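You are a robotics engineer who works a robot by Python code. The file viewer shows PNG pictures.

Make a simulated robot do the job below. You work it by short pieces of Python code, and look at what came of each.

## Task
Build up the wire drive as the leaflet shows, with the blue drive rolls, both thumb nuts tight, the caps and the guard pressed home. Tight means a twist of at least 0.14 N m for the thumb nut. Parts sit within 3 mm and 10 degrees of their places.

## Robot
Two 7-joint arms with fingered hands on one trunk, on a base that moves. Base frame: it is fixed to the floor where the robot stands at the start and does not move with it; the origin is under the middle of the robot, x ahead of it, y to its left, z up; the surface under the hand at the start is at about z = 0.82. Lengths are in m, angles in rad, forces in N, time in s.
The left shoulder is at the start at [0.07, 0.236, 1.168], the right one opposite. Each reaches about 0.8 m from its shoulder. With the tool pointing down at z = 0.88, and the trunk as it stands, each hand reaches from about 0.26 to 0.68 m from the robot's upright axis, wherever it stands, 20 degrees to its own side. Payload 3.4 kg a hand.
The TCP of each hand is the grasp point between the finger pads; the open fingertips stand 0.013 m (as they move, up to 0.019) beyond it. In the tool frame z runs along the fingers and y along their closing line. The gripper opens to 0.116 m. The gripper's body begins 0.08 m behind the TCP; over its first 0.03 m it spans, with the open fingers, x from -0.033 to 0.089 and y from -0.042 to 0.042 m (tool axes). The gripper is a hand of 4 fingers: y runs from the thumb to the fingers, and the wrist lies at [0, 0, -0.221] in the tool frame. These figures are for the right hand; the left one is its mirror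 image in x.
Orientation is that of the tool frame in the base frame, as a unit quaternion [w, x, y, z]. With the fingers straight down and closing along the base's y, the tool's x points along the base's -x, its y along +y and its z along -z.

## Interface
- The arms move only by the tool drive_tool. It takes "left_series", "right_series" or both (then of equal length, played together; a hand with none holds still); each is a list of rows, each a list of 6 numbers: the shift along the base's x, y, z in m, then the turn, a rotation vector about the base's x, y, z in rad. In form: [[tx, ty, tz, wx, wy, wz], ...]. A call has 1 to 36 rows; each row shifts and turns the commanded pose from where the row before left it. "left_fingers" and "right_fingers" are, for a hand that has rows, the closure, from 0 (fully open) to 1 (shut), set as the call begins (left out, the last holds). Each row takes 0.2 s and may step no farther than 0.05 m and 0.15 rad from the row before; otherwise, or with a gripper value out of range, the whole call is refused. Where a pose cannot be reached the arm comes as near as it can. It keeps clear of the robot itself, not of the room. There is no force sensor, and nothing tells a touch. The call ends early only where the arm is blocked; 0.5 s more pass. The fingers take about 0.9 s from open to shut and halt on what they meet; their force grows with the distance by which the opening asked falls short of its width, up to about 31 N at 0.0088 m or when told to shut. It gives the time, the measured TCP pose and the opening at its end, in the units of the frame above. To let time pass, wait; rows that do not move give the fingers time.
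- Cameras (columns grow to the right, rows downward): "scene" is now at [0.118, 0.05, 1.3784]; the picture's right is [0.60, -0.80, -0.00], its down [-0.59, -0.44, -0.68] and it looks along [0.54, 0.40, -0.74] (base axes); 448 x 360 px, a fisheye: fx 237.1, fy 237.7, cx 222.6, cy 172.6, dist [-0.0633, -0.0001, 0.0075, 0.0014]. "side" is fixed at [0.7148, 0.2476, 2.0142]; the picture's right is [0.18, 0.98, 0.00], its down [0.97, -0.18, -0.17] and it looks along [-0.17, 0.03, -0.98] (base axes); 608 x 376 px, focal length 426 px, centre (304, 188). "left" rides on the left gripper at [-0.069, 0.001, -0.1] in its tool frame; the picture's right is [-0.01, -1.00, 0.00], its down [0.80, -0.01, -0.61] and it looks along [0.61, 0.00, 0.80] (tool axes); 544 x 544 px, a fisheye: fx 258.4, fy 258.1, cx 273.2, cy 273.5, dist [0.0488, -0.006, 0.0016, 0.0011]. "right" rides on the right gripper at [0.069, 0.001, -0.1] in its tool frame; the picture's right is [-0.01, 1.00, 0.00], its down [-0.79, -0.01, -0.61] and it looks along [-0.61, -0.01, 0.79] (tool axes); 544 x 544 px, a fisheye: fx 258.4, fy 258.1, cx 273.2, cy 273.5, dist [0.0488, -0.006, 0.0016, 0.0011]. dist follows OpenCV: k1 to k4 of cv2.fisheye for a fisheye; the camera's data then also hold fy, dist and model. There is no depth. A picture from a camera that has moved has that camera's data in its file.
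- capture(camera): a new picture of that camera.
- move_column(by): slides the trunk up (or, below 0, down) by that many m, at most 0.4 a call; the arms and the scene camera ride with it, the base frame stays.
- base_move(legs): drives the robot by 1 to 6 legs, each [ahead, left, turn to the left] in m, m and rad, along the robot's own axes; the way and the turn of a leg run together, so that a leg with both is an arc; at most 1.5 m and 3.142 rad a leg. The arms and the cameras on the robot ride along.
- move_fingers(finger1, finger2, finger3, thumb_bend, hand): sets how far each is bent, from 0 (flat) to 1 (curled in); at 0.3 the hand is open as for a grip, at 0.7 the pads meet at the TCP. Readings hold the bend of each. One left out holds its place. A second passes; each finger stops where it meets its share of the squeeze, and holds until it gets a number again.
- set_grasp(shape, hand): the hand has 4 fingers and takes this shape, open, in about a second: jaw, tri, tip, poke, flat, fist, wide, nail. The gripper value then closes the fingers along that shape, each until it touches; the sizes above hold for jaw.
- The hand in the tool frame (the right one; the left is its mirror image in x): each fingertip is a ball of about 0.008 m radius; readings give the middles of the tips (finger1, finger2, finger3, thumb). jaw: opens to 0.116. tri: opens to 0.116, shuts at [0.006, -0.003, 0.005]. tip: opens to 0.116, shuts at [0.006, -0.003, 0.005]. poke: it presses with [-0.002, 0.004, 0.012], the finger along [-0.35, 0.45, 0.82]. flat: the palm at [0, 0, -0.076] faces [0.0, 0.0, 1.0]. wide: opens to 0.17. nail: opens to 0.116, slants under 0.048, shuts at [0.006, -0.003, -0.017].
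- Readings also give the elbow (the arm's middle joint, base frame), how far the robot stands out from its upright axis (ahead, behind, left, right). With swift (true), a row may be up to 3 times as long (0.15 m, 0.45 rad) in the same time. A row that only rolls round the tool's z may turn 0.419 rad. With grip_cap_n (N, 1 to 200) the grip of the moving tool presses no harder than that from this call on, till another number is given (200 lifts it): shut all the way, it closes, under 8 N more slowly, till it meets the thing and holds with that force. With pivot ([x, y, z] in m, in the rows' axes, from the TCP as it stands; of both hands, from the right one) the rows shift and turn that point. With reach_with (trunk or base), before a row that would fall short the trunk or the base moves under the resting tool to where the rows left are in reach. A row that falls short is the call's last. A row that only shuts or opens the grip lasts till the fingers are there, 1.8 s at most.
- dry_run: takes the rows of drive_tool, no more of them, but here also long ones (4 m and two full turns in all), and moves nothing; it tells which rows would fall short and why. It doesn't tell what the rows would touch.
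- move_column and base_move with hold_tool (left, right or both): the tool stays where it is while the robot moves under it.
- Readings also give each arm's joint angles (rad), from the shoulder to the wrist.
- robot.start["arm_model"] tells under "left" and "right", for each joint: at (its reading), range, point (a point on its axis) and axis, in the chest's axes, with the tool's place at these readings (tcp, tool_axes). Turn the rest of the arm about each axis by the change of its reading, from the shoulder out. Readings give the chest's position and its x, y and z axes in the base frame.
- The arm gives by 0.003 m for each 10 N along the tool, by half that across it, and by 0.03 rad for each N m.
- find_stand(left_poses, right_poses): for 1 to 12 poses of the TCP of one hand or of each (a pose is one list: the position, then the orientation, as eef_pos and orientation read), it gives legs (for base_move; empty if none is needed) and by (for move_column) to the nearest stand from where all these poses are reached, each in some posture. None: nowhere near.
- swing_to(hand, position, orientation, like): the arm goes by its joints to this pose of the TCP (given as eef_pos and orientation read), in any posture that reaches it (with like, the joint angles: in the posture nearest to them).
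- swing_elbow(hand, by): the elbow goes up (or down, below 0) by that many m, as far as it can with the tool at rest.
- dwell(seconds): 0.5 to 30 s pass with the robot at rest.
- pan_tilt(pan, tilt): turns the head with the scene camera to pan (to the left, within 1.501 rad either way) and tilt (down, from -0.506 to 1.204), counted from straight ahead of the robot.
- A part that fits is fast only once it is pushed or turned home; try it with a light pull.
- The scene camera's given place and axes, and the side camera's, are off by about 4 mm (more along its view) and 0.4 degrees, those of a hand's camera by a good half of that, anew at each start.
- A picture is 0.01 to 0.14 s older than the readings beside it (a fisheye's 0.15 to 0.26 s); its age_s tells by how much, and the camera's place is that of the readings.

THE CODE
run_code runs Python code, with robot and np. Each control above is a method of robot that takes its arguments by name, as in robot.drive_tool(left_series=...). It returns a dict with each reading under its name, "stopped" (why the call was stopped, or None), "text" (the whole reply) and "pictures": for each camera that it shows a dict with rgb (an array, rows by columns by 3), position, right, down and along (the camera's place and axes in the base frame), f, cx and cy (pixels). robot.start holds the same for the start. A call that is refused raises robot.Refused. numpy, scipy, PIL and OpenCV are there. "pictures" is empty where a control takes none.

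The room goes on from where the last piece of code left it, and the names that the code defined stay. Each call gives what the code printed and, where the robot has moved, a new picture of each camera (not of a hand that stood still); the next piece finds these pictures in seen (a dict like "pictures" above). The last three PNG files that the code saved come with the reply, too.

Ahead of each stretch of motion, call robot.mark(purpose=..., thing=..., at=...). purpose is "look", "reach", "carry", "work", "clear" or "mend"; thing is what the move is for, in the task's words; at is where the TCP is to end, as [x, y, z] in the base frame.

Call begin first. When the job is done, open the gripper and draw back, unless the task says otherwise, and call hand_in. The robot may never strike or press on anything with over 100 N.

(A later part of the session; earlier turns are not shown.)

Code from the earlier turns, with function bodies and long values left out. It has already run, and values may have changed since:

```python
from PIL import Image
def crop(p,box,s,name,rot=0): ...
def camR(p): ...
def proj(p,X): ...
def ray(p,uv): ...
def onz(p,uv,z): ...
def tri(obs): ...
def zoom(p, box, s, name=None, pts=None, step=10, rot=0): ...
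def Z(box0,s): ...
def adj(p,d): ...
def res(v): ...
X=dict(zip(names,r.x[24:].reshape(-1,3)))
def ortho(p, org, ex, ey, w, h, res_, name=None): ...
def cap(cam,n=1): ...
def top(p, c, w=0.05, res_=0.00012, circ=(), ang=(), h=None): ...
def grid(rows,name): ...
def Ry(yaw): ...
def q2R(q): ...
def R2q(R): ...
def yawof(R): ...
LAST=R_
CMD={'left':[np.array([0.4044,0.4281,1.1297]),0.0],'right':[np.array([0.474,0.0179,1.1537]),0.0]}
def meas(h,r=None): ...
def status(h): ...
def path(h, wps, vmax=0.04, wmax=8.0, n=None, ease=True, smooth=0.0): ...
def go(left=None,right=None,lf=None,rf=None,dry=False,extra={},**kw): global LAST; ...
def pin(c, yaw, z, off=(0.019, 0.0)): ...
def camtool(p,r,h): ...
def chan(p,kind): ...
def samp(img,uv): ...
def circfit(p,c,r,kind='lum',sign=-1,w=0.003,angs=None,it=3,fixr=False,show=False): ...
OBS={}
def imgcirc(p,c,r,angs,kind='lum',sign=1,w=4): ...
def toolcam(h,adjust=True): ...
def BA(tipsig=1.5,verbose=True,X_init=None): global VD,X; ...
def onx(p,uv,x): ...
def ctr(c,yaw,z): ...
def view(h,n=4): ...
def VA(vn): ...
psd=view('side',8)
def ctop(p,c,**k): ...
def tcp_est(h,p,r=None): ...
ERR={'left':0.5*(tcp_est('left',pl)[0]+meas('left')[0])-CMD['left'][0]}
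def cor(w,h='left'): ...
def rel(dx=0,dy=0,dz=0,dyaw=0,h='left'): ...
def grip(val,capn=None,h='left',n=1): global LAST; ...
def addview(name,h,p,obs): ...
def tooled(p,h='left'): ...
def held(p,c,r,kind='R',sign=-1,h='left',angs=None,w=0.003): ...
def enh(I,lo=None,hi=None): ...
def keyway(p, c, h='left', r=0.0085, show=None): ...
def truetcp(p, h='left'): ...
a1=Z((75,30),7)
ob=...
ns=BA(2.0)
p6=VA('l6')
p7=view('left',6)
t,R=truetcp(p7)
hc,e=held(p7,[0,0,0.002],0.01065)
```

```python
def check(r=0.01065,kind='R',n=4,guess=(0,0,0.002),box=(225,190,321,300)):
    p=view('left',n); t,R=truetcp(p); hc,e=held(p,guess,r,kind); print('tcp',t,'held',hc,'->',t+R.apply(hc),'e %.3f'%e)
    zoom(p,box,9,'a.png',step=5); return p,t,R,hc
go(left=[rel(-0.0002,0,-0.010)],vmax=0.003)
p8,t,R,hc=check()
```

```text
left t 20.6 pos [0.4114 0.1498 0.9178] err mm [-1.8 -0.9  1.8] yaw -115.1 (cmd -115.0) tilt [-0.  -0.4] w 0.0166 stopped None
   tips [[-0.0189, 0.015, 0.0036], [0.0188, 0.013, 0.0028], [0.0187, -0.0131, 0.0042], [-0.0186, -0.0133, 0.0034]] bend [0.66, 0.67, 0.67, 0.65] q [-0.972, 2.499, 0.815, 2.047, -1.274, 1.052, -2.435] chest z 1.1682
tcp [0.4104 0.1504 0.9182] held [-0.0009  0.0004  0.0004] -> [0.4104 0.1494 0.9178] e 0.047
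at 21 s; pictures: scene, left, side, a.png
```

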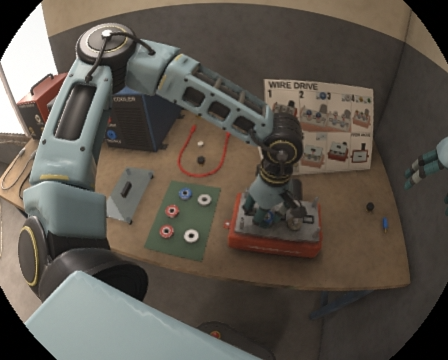

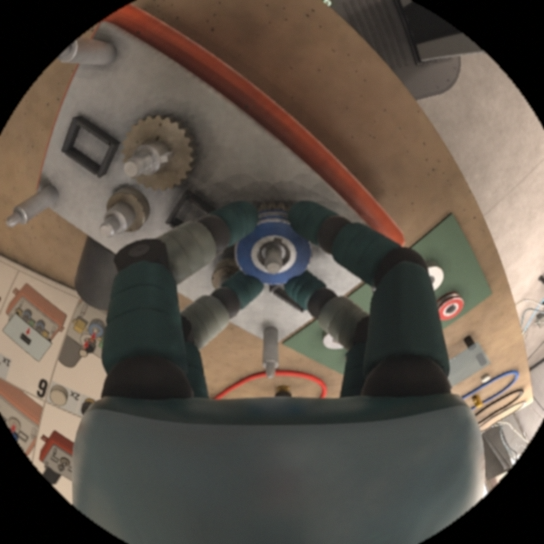

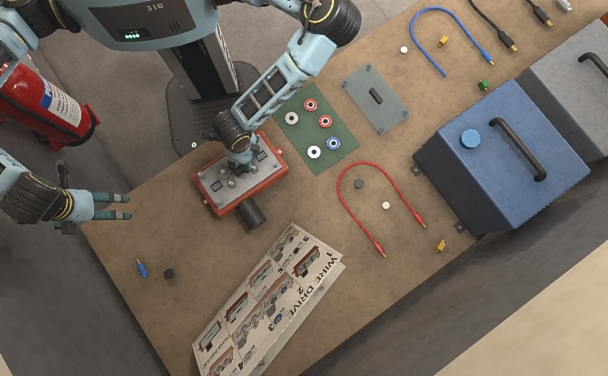

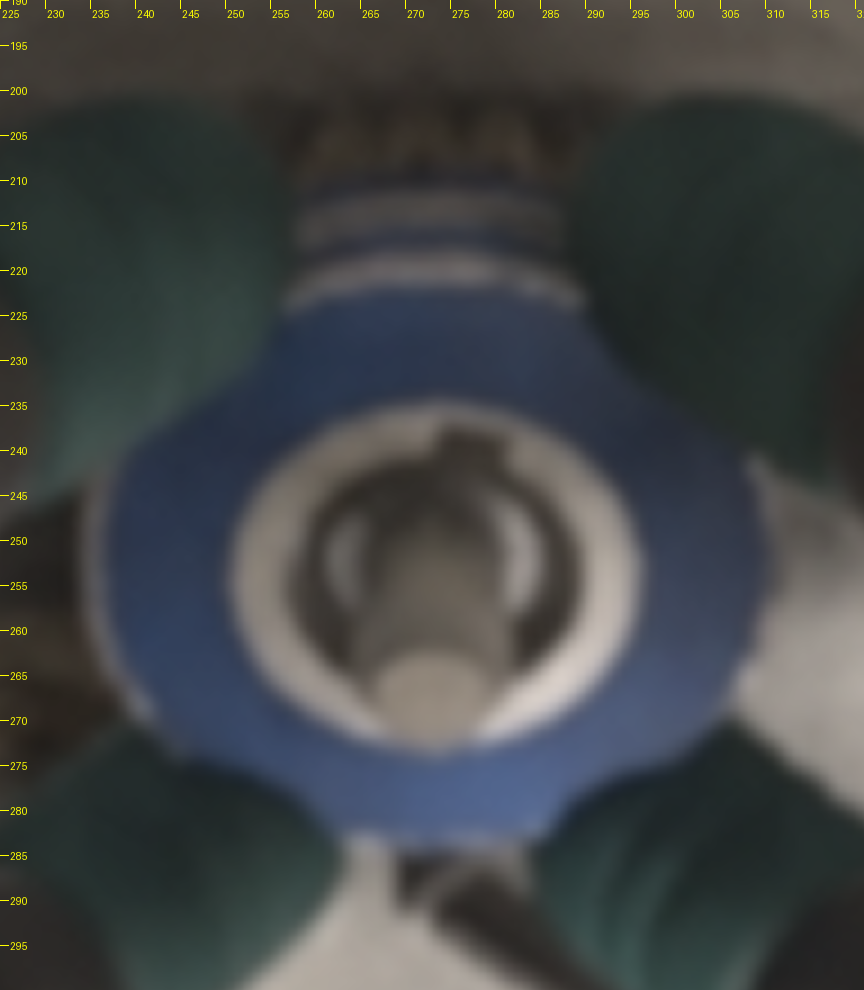

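```python
go(left=[rel(0,0,-0.0055)],vmax=0.003)
p9,t,R,hc=check()
```

```text
left t 22.1 pos [0.411  0.1496 0.9162] err mm [-2.2 -1.1  5.7] yaw -115.1 (cmd -115.0) tilt [ 0.4 -0.3] w 0.0166 stopped None
   tips [[-0.0182, 0.0149, 0.0028], [0.0193, 0.0124, 0.003], [0.0187, -0.0131, 0.0042], [-0.0186, -0.0133, 0.0034]] bend [0.66, 0.68, 0.67, 0.65] q [-0.976, 2.501, 0.81, 2.046, -1.285, 1.044, -2.431] chest z 1.1692
tcp [0.4106 0.1497 0.9157] held [-0.0009  0.0002  0.0002] -> [0.4104 0.1488 0.9155] e 0.066
at 22 s; pictures: scene, side, a.png
```

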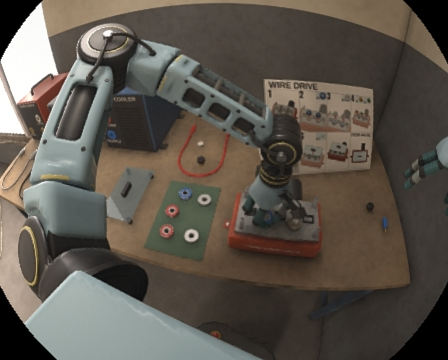

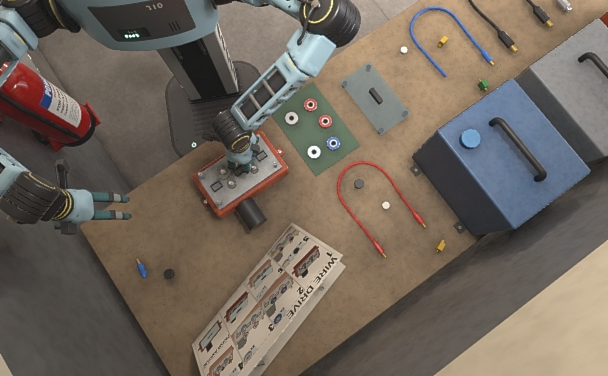

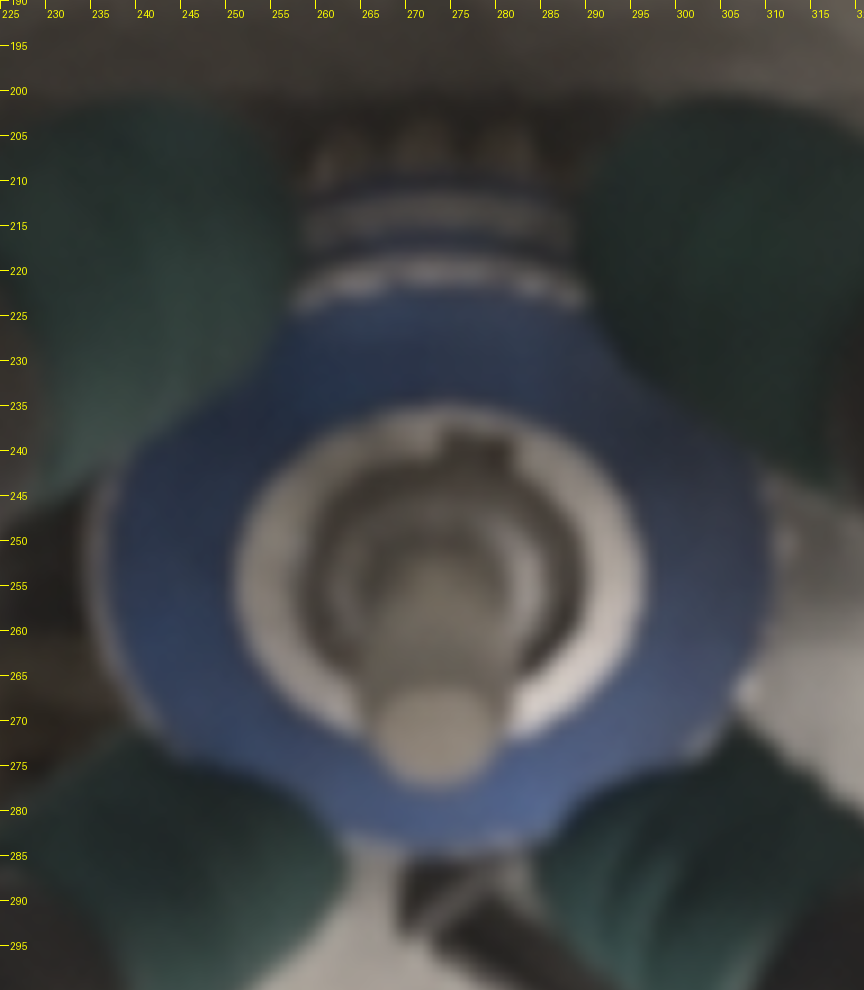

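```python
robot.mark(purpose='clear',thing='blue drive roll',at=[0.411,0.15,0.96])
go(left=[rel(0,0,0.0035)],lf=0.79,n=2)
go(left=[rel(-0.001,-0.0005,0.015),rel(-0.001,0.002,0.045)],vmax=0.012)
p10=view('left',6); t,R=truetcp(p10); print(t)
for z in (0.912,0.914):
    print(circfit(p10,np.r_[X['S1'][:2],z],0.01065,'R',-1,angs=np.arange(120,370,4)))
zoom(p10,(200,150,350,300),8,'a.png',step=5,pts=proj(p10,X['S1']))
```

```text
left t 23.2 pos [0.4112 0.1497 0.9157] err mm [-2.  -1.   1.7] yaw -115.0 (cmd -115.0) tilt [-0.1 -0.3] w 0.0234 stopped None
   tips [[-0.0184, 0.0196, 0.0042], [0.019, 0.0131, 0.001], [0.0191, -0.0162, 0.0035], [-0.0187, -0.0175, 0.0037]] bend [0.63, 0.68, 0.64, 0.62] q [-0.977, 2.503, 0.812, 2.042, -1.278, 1.045, -2.435] chest z 1.1682
left t 24.9 pos [0.4121 0.1522 0.9601] err mm [-0.1 -0.5  1.1] yaw -114.7 (cmd -115.0) tilt [0. 0.] w 0.0234 stopped None
   tips [[-0.0188, 0.0208, 0.0047], [0.0189, 0.0198, 0.0051], [0.0191, -0.0197, 0.0049], [-0.0175, -0.0207, 0.0041]] bend [0.62, 0.62, 0.62, 0.62] q [-0.88, 2.466, 0.855, 2.054, -1.185, 1.143, -2.471] chest z 1.168
[0.4118 0.1514 0.9594]
(array([0.4124, 0.1496, 0.912 ]), np.float64(0.010886927731816454), np.float64(0.04436177980412202))
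(array([0.412 , 0.1488, 0.914 ]), np.float64(0.010737632825354686), np.float64(0.04706243032659256))
at 25 s; pictures: scene, left, side, a.png
```

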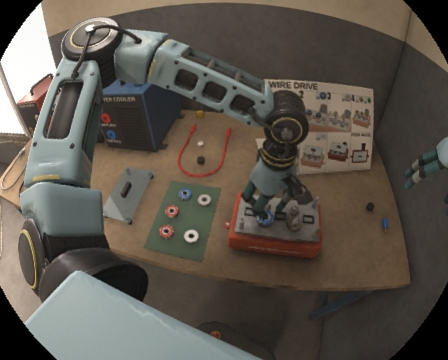

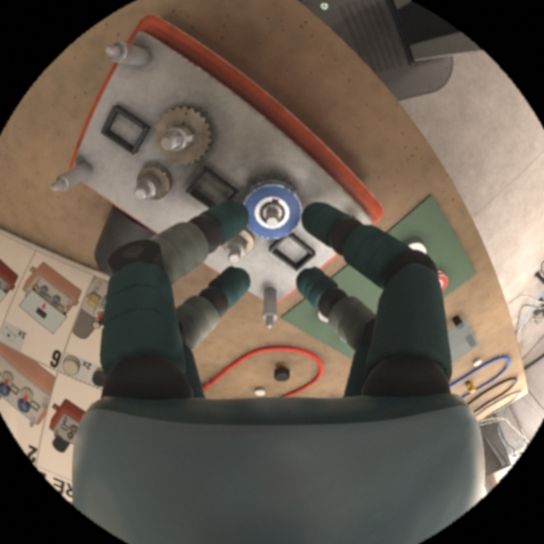

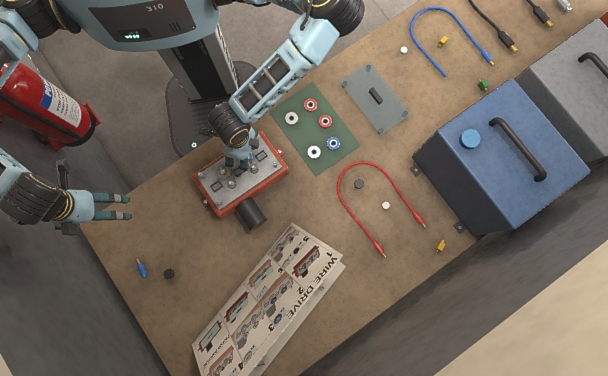

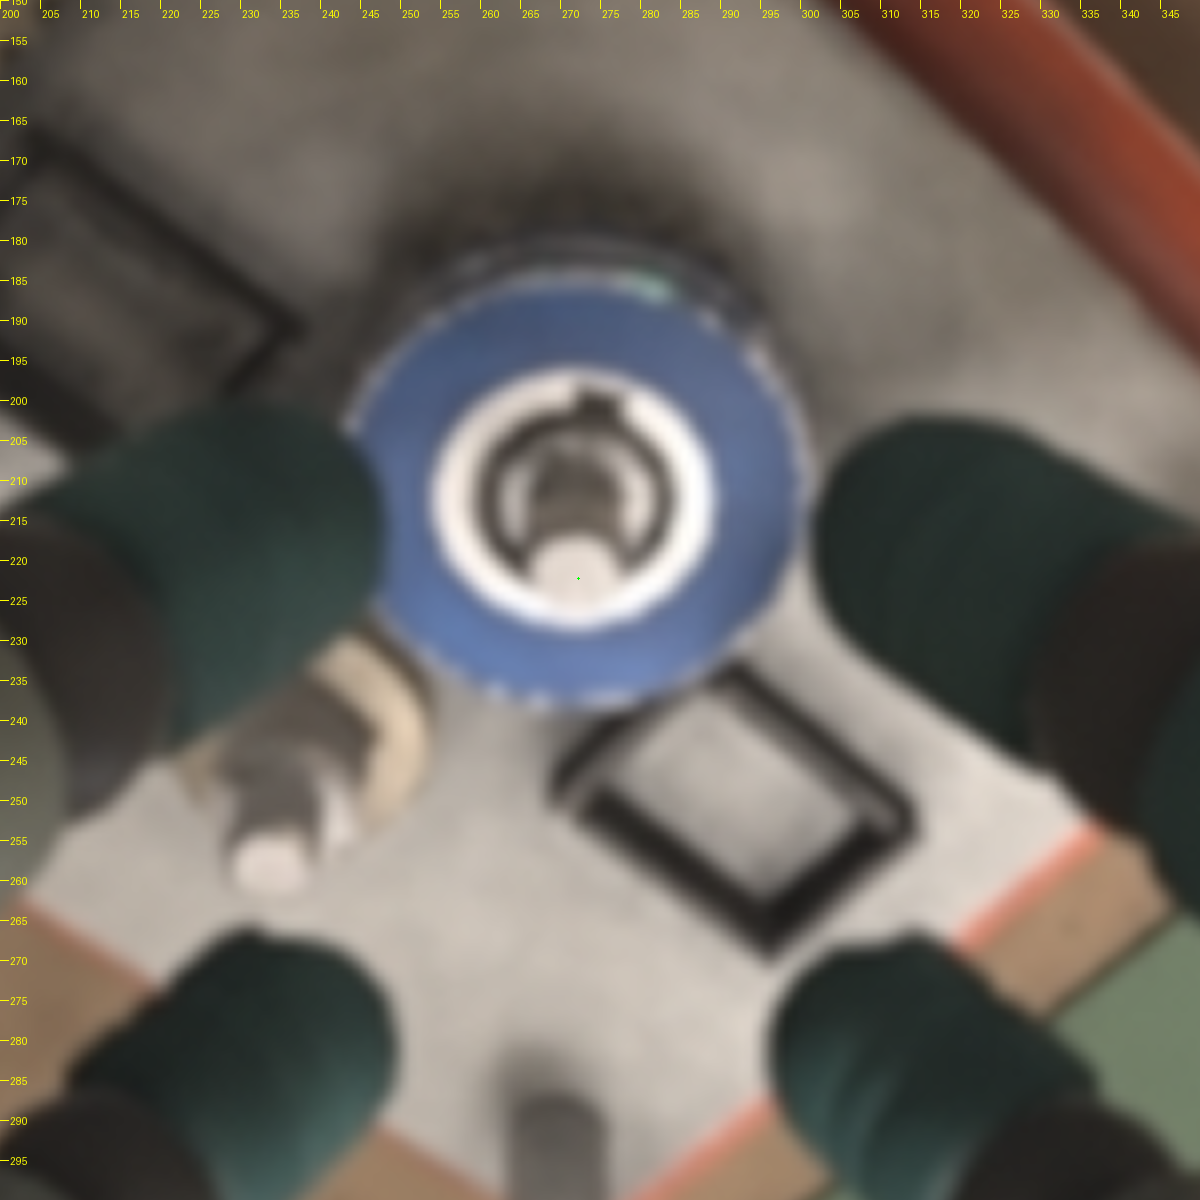

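```python
addview('l10','left',p10,dict(S1=(271.8,222),P1=(233.6,258.2),G1=np.mean([(292,232.5),(315,253.5),(296.3,270.3),(268.3,250.5)],0)))
ERR['left']=np.array([-0.001,-0.0005,0.0012])
robot.mark(purpose='reach',thing='blue drive roll',at=[0.3966,0.3954,0.838])
go(left=[(0.405,0.22,0.985,-88),(0.397,0.37,0.94,-5),cor((0.3966,0.3954,0.885,24)),cor((0.3966,0.3954,0.852,24))],lf=0.72,vmax=0.03,wmax=7.5,smooth=1.5)
def seen_in_tool(p,c,r,kind,sign=-1,angs=None):
    t,R=truetcp(p); g=R.inv().apply(np.asarray(c)-t); hc,e=held(p,g,r,kind,sign,angs=angs); return hc,e,R
p=view('left'); hc,e,R=seen_in_tool(p,X['B2'],0.01065,'R'); print(hc,e,truetcp(p)[0]+R.apply(hc))
```

```text
left t 29.8 pos [0.397  0.3963 0.8508] err mm [-0.6  0.4  0. ] yaw 24.1 (cmd 24.0) tilt [0. 0.] w 0.0313 stopped None
   tips [[-0.0188, 0.0238, 0.0051], [0.0187, 0.024, 0.0045], [0.019, -0.0242, 0.0046], [-0.0181, -0.0239, 0.0047]] bend [0.59, 0.59, 0.59, 0.59] q [-0.663, 1.847, 0.246, 1.948, -1.518, 1.087, -0.661] chest z 1.1651
[ 0.0104 -0.0004  0.0331] 0.4911759181012252 [0.3872 0.3921 0.8177]
at 30 s; pictures: scene, left, side
```

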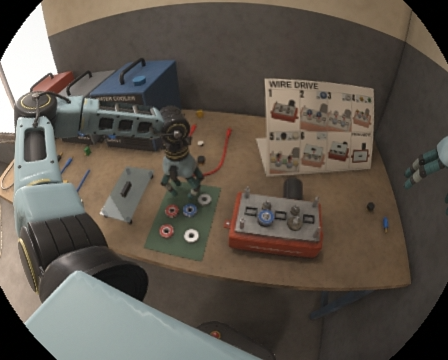

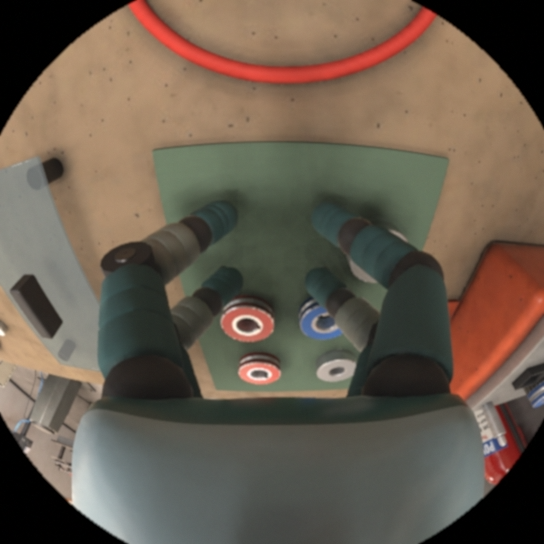

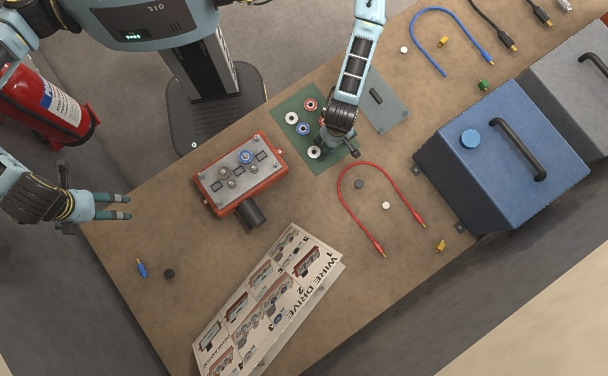

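```python
print(LAST['text'])
psd2=view('side',6); psc2=view('scene',6)
grid([[np.asarray(zoom(psd,(180,70,420,230),4)),],[np.asarray(zoom(psd2,(180,70,420,230),4))]],'a.png')
zoom(psc2,(130,150,340,270),7,'b.png')
zoom(p,(200,200,420,400),6,'c.png')
```

```text
time: 29.8
left_eef_pos: [0.397, 0.3963, 0.8508]
left_orientation: [0.0, -0.209, 0.978, 0.0]
left_width: 0.0313
left_shape: tip
left_bend: [0.59, 0.59, 0.59, 0.59]
left_fingertips: [[-0.0188, 0.0238, 0.0051], [0.0187, 0.024, 0.0045], [0.019, -0.0242, 0.0046], [-0.0181, -0.0239, 0.0047]]
left_joint angles: [-0.663, 1.847, 0.246, 1.948, -1.518, 1.087, -0.661]
left_elbow: [0.1412, 0.4969, 1.2131]
right_eef_pos: [0.5288, -0.1721, 1.1015]
right_orientation: [-0.001, 0.0, 1.0, -0.001]
right_width: 0.1158
right_shape: jaw
right_bend: [0.3, 0.3, 0.3, 0.3]
right_fingertips: [[0.0187, 0.0661, 0.0054], [-0.0191, 0.066, 0.0056], [-0.0197, -0.0661, 0.0044], [0.0184, -0.066, 0.0049]]
right_joint angles: [1.861, 0.581, -1.506, 1.349, 1.763, -1.84, -0.768]
right_elbow: [0.305, -0.3642, 1.2355]
left joints allow a turn about the tool's z of: [2.269, -3.665]
trunk travel left (down, up): [-0.675, 0.265]
robot x, y, heading: [0.0001, -0.0012, 0.003]
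stands out: [0.58, 0.263, 0.569, 0.428]
chest position: [0.0037, 0.0018, 1.1651]
chest axes: [[1.0, 0.0, -0.0027], [0.0, 1.0, -0.0009], [0.0027, 0.0009, 1.0]]
head pan, tilt: [0.637, 0.824]
at 30 s; pictures: a.png, b.png, c.png
```

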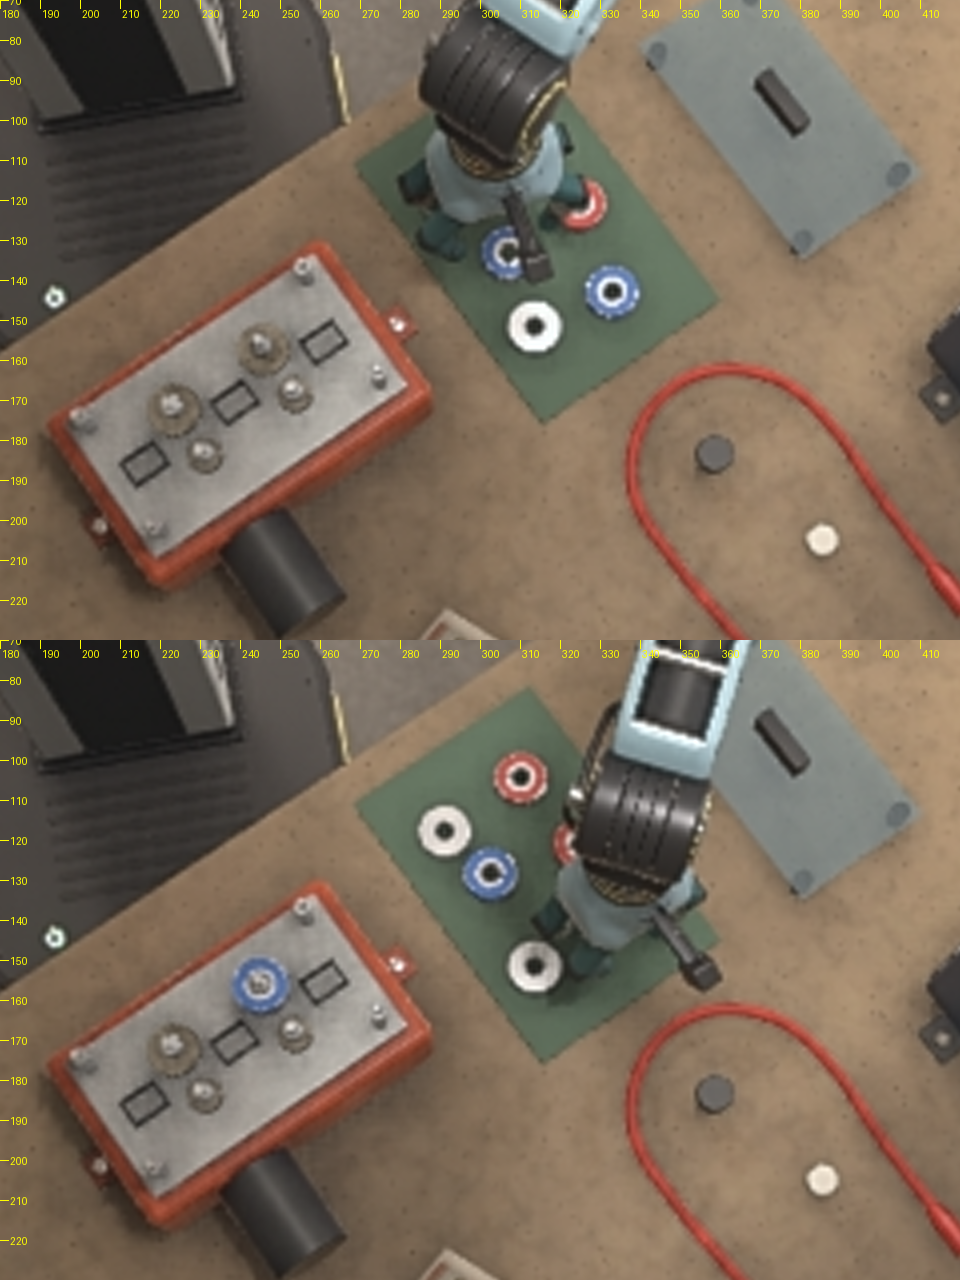

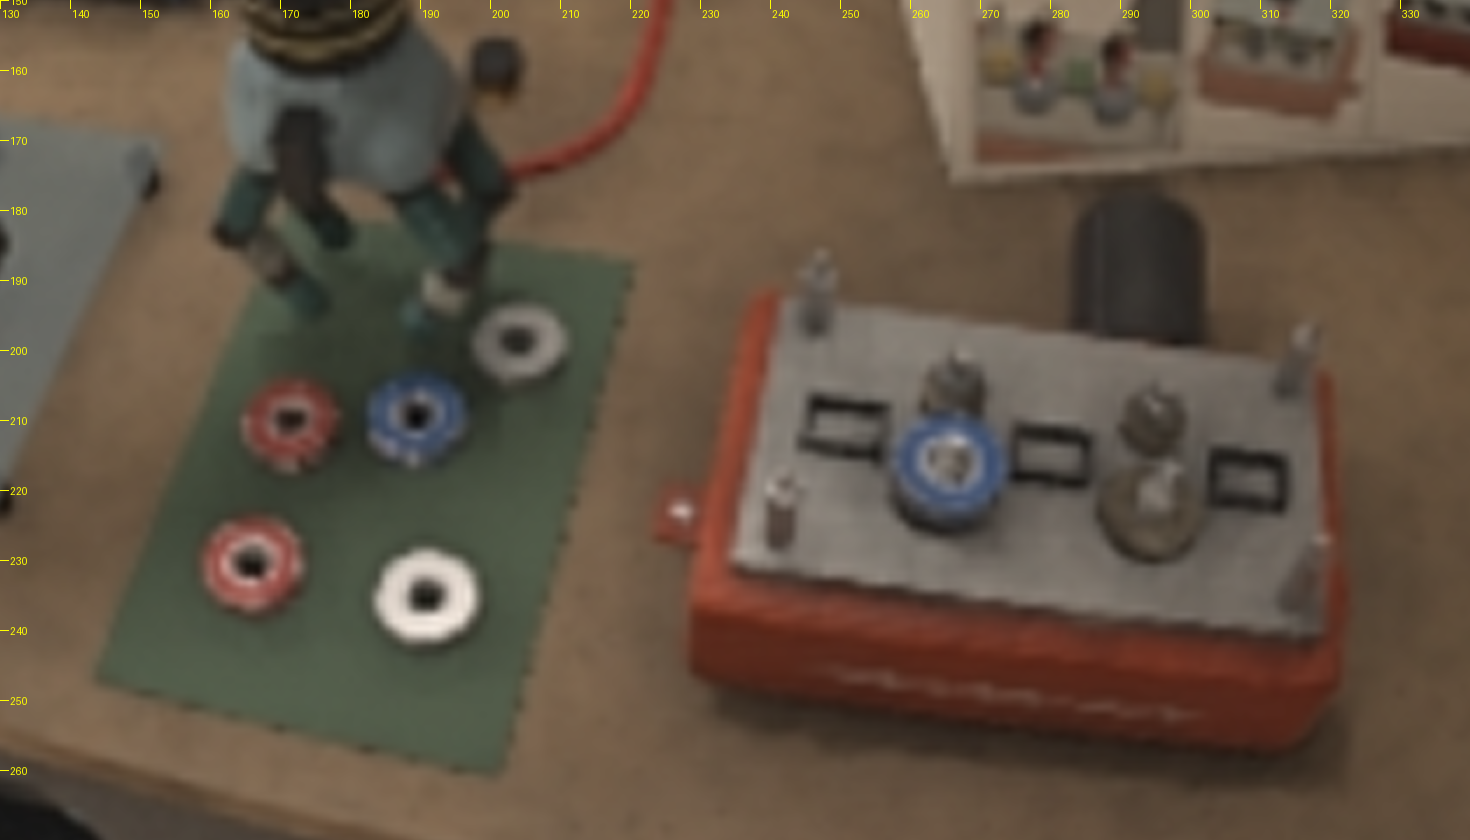

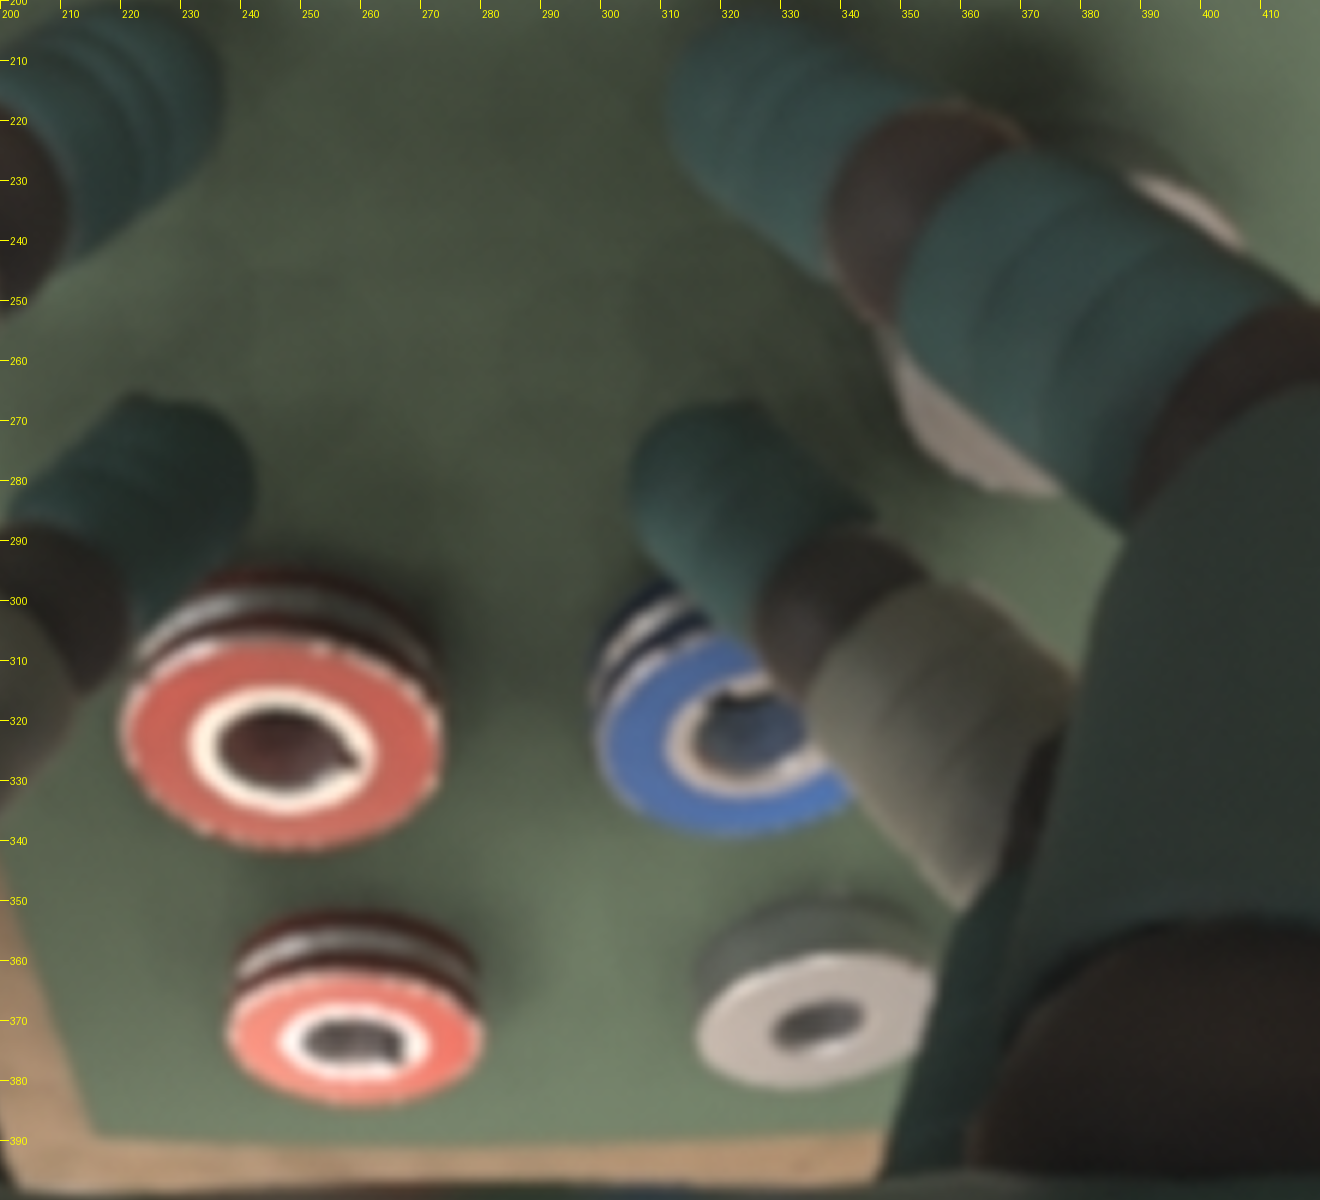

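```python
print(onz(psd2,(302.5,128.3),0.8347),onz(psc2,(189.4,209.3),0.8347),onz(p,(324,322.5),0.8347),psd2['age_s'],psc2['age_s'],p['age_s'])
LAST=robot.dwell(seconds=0.5); status('left')
psd3=view('side',6); psc3=view('scene',6); p=view('left',4)
zoom(psd3,(260,70,380,190),8,'a.png')
zoom(psc3,(130,150,340,270),7,'b.png')
zoom(p,(200,200,420,400),6,'c.png')
```

```text
[0.3383 0.317  0.8347] [0.3598 0.346  0.8347] [0.3521 0.3385 0.8347] 0.031 0.202 0.166
left t 30.4 pos [0.3971 0.3962 0.8508] err mm [-0.5  0.3  0. ] yaw 24.0 (cmd 24.0) tilt [0.1 0. ] w 0.0313 stopped None
   tips [[-0.0188, 0.0238, 0.0051], [0.0187, 0.024, 0.0045], [0.019, -0.0242, 0.0046], [-0.0181, -0.0239, 0.0047]] bend [0.59, 0.59, 0.59, 0.59] q [-0.663, 1.847, 0.246, 1.948, -1.518, 1.087, -0.661] chest z 1.1651
at 30 s; pictures: scene, side, a.png, b.png, c.png
```

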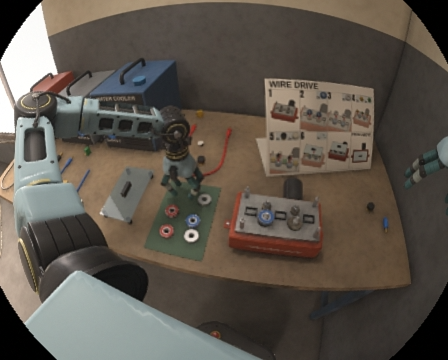

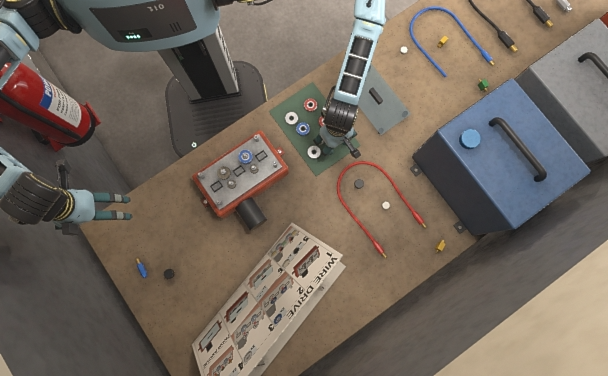

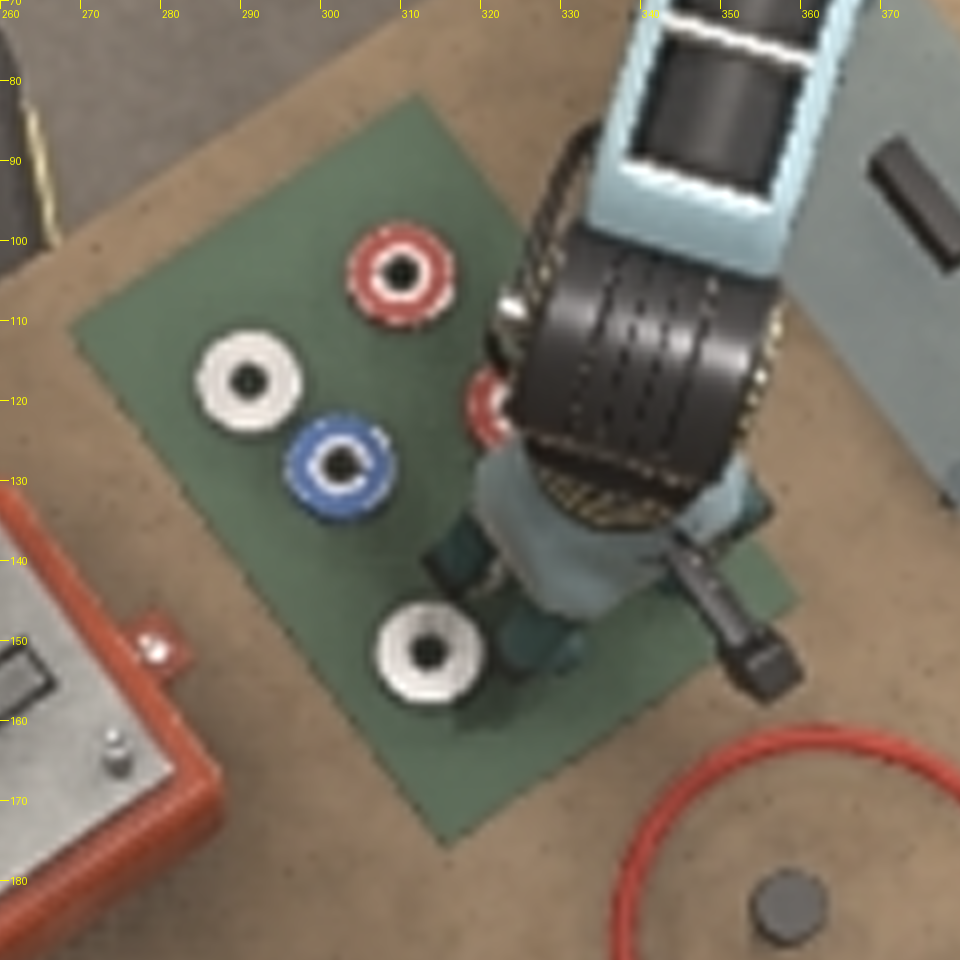

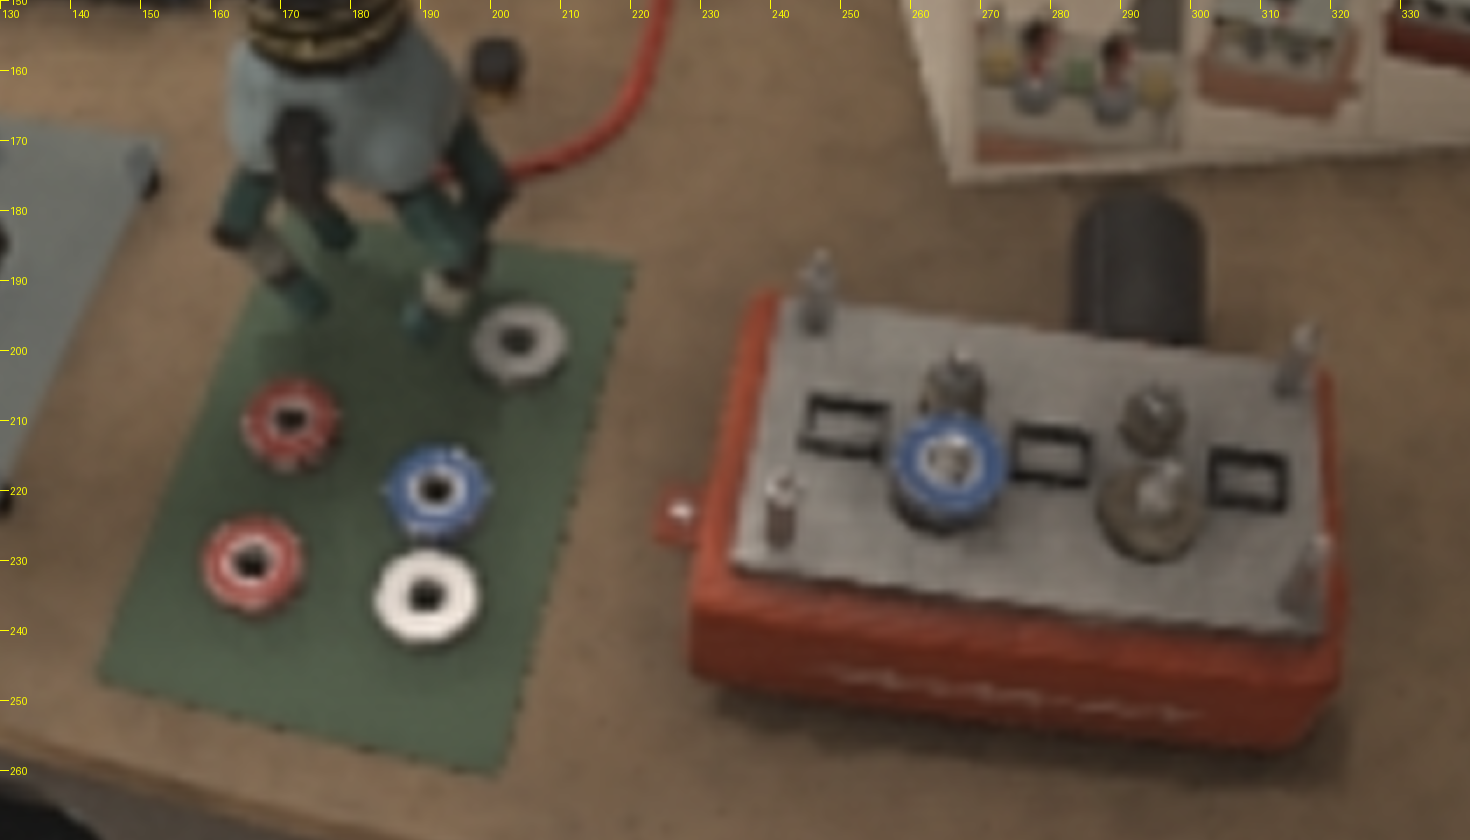

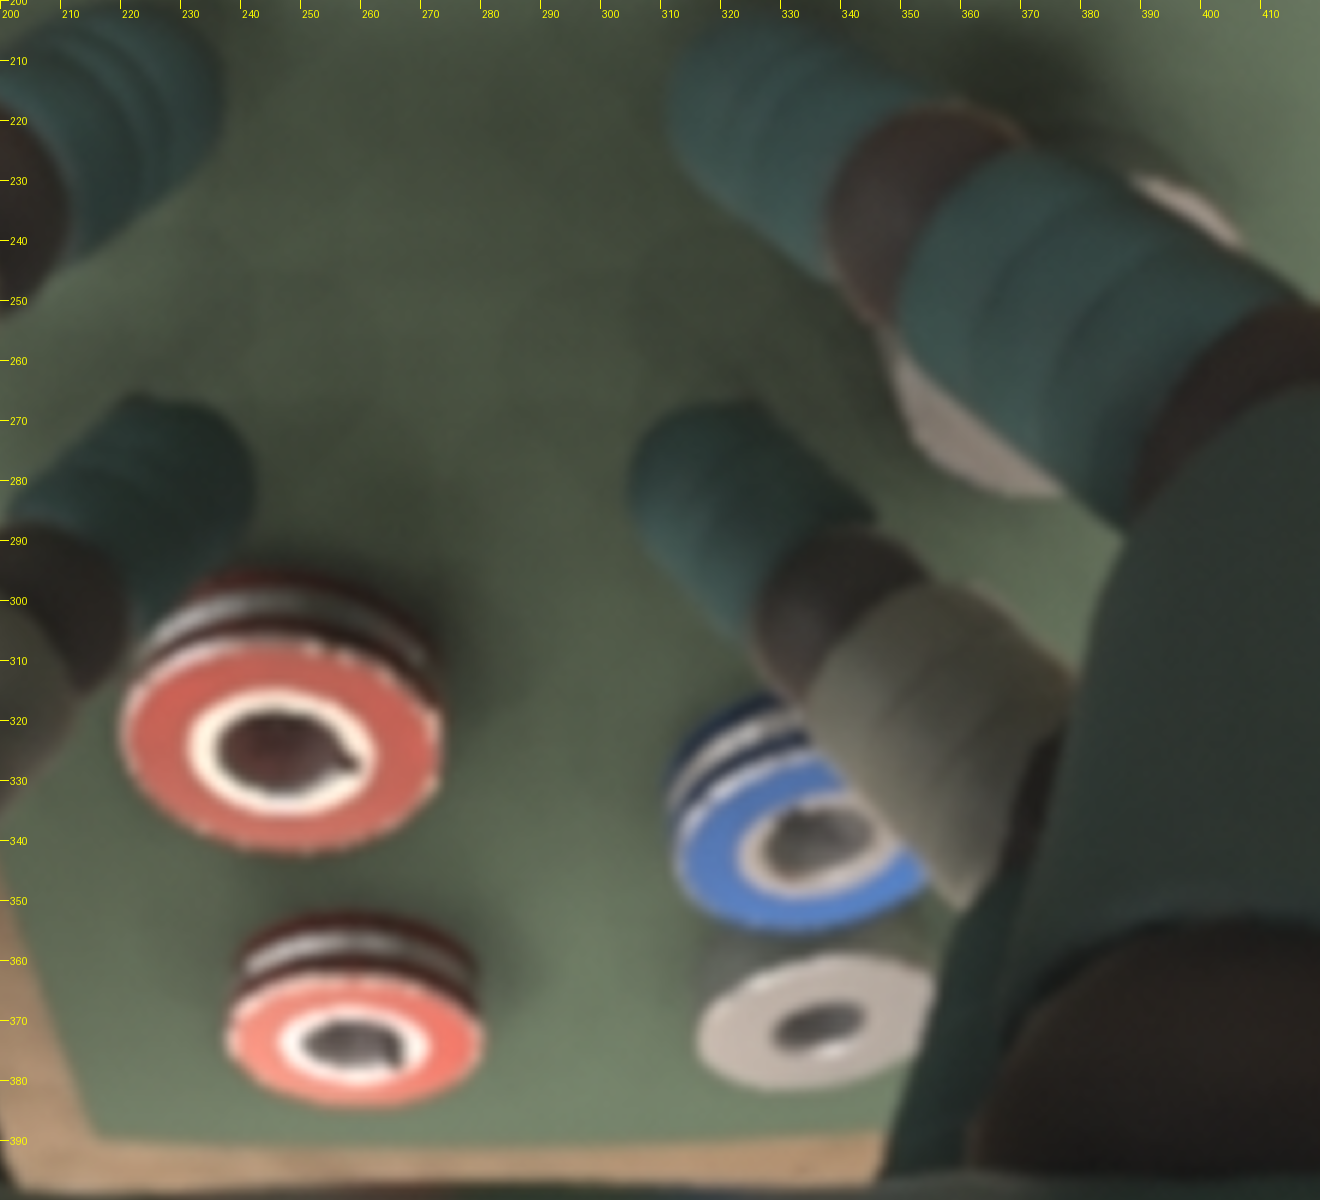

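```python
c,r,e=circfit(psd3,onz(psd3,(302.5,128.3),0.8347),0.011,'R',-1); print(c,r); X['B2n']=c
ERR['left']=np.array([-0.0007,0.0002,0.0004])
robot.mark(purpose='reach',thing='blue drive roll',at=[c[0],c[1],0.838])
go(left=[(0.39,0.386,0.872,25),cor((c[0]+0.005,c[1]+0.007,0.872,35)),cor((c[0],c[1],0.858,35))],vmax=0.02,smooth=0.8)
p=view('left'); hc,e,R=seen_in_tool(p,X['B2n'],0.01065,'R'); print(hc,e,truetcp(p)[0]+R.apply(hc),'keyway rel yaw',180-keyway(tooled(p),hc))
zoom(p,(170,150,380,345),6,'a.png')
```

```text
[0.3376 0.3172 0.8347] 0.01109305682707194
left t 32.5 pos [0.3377 0.3169 0.8574] err mm [-0.6 -0.1 -0.2] yaw 34.8 (cmd 35.0) tilt [0.1 0. ] w 0.0313 stopped None
   tips [[-0.0188, 0.0238, 0.0051], [0.0187, 0.024, 0.0045], [0.019, -0.0242, 0.0046], [-0.0181, -0.0239, 0.0047]] bend [0.59, 0.59, 0.59, 0.59] q [-0.56, 1.775, 0.182, 2.302, -1.707, 1.166, -0.126] chest z 1.1669
[-0.0007 -0.0003  0.0241] 0.03979125632420401 [0.3376 0.3168 0.8353] keyway rel yaw 27.686770492269034
at 32 s; pictures: scene, left, side, a.png
```

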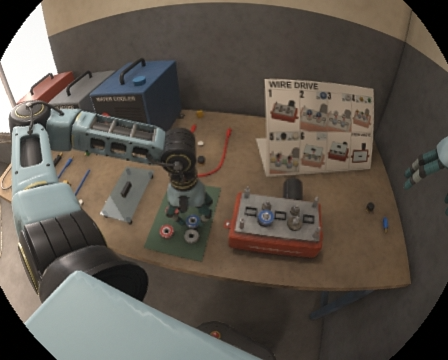

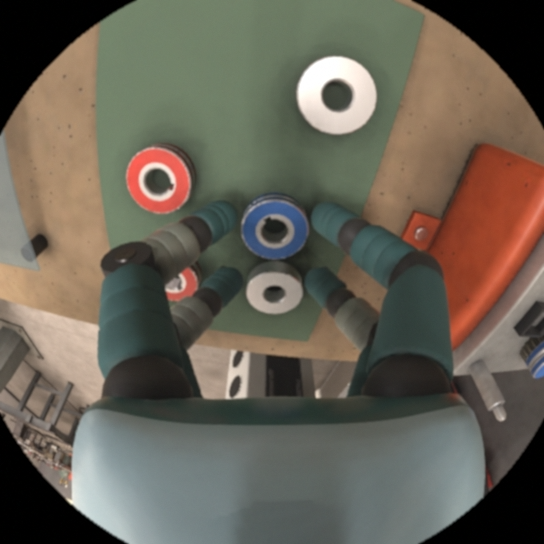

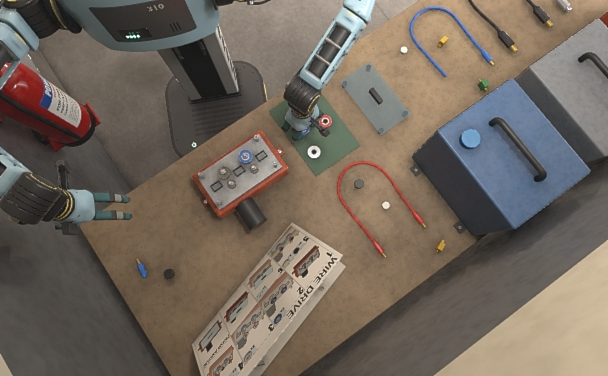

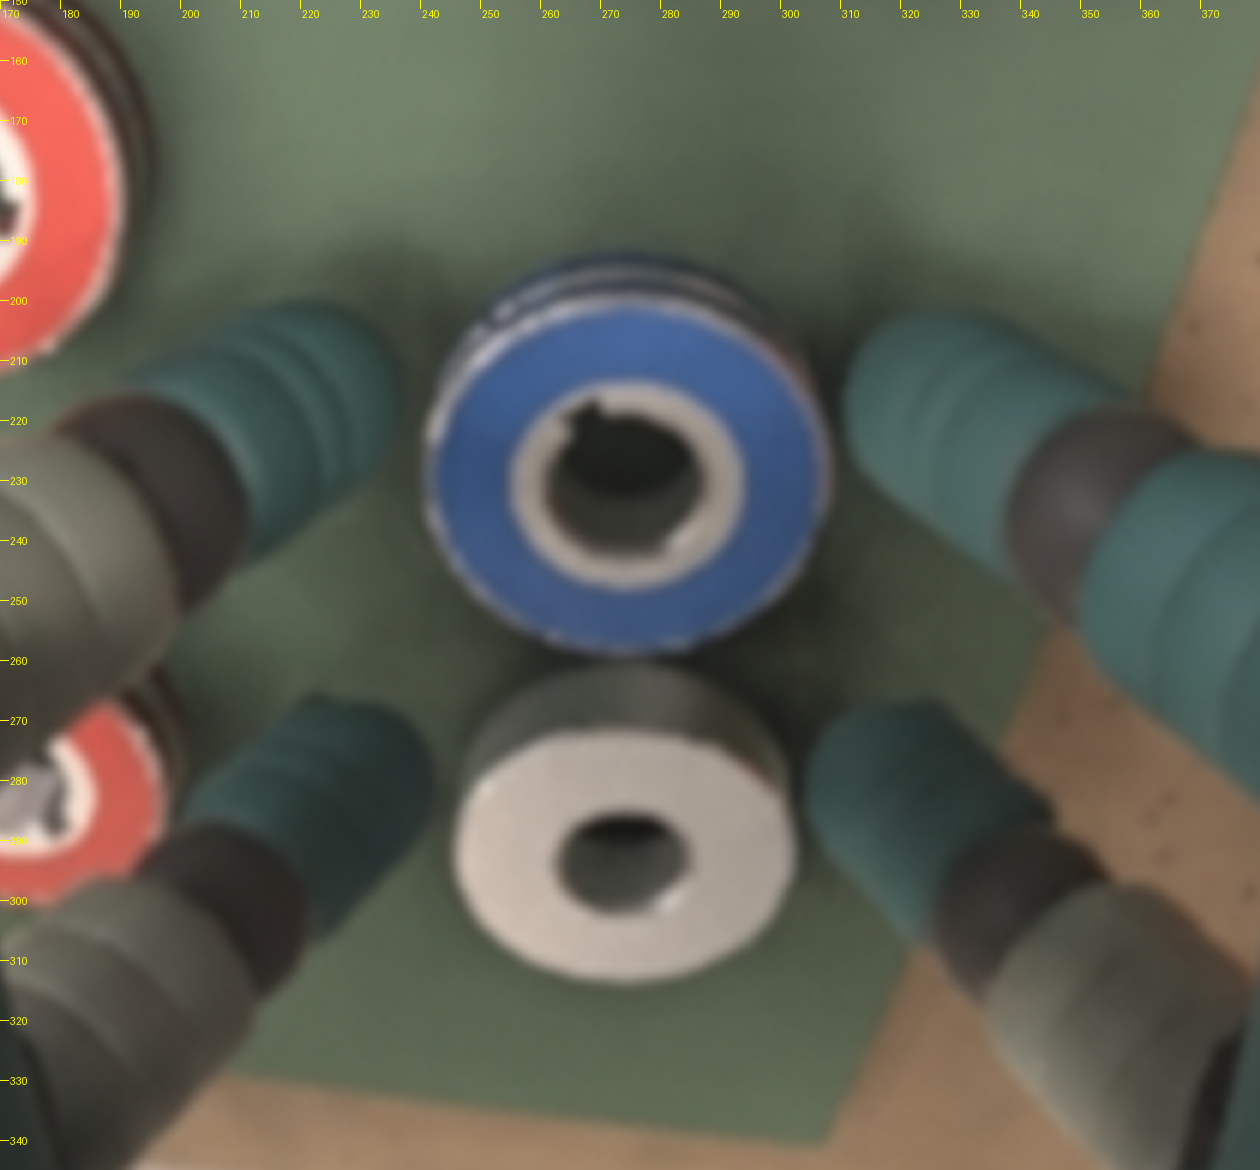

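```python
def relt(tx=0,ty=0,dz=0,dyaw=0,h='left'):
    # shift given in the tool's x,y (level), dz up
    d=Ry(CMD[h][1]).apply([tx,ty,0]); return rel(d[0],d[1],dz,dyaw,h)
go(left=[relt(-0.0005,-0.0003,-0.0205)],vmax=0.008)
p=view('left'); hc,e=held(p,[0,0,0.003],0.01065); print(hc,e)
if np.hypot(hc[0],hc[1])<0.003 and hc[2]<0.0048 and e<0.1:
    grip(1.0,8)
    robot.mark(purpose='carry',thing='blue drive roll',at=[0.442,0.0837,0.915])
    go(left=[rel(0,0,0.012),rel(0,0,0.04)],vmax=0.012)
    p,t,R,hc=check(); print(180-keyway(tooled(p),hc))
```

```text
left t 33.8 pos [0.3386 0.3175 0.8372] err mm [-0.3  0.4  0.1] yaw 34.8 (cmd 35.0) tilt [0.1 0. ] w 0.0313 stopped None
   tips [[-0.0188, 0.0238, 0.0051], [0.0187, 0.024, 0.0045], [0.019, -0.0242, 0.0046], [-0.0181, -0.0239, 0.0047]] bend [0.59, 0.59, 0.59, 0.59] q [-0.679, 1.838, 0.213, 2.271, -1.728, 1.068, -0.103] chest z 1.1669
[-0.     -0.0002  0.0042] 0.0400251125871557
left t 35.0 pos [0.3386 0.3176 0.8368] err mm [-0.3  0.5 -0.3] yaw 34.8 (cmd 35.0) tilt [ 0.  -0.1] w 0.0145 stopped None
   tips [[-0.0192, 0.0148, 0.0033], [0.0192, 0.016, 0.004], [0.0199, -0.0153, 0.0044], [-0.0196, -0.0138, 0.0038]] bend [0.65, 0.64, 0.65, 0.66] q [-0.679, 1.838, 0.213, 2.271, -1.73, 1.066, -0.101] chest z 1.1669
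left t 36.6 pos [0.3378 0.3174 0.8779] err mm [-1.1  0.3  0.8] yaw 34.8 (cmd 35.0) tilt [ 0.  -0.1] w 0.0149 stopped None
   tips [[-0.0192, 0.0148, 0.0033], [0.0192, 0.016, 0.004], [0.0199, -0.0153, 0.0044], [-0.0189, -0.0134, 0.0034]] bend [0.66, 0.65, 0.66, 0.66] q [-0.454, 1.733, 0.159, 2.318, -1.672, 1.248, -0.148] chest z 1.1669
tcp [0.3387 0.3172 0.8775] held [0.0008 0.0006 0.0027] -> [0.3378 0.3172 0.8749] e 0.045
30.584607108275094
at 37 s; pictures: scene, left, side, a.png
```

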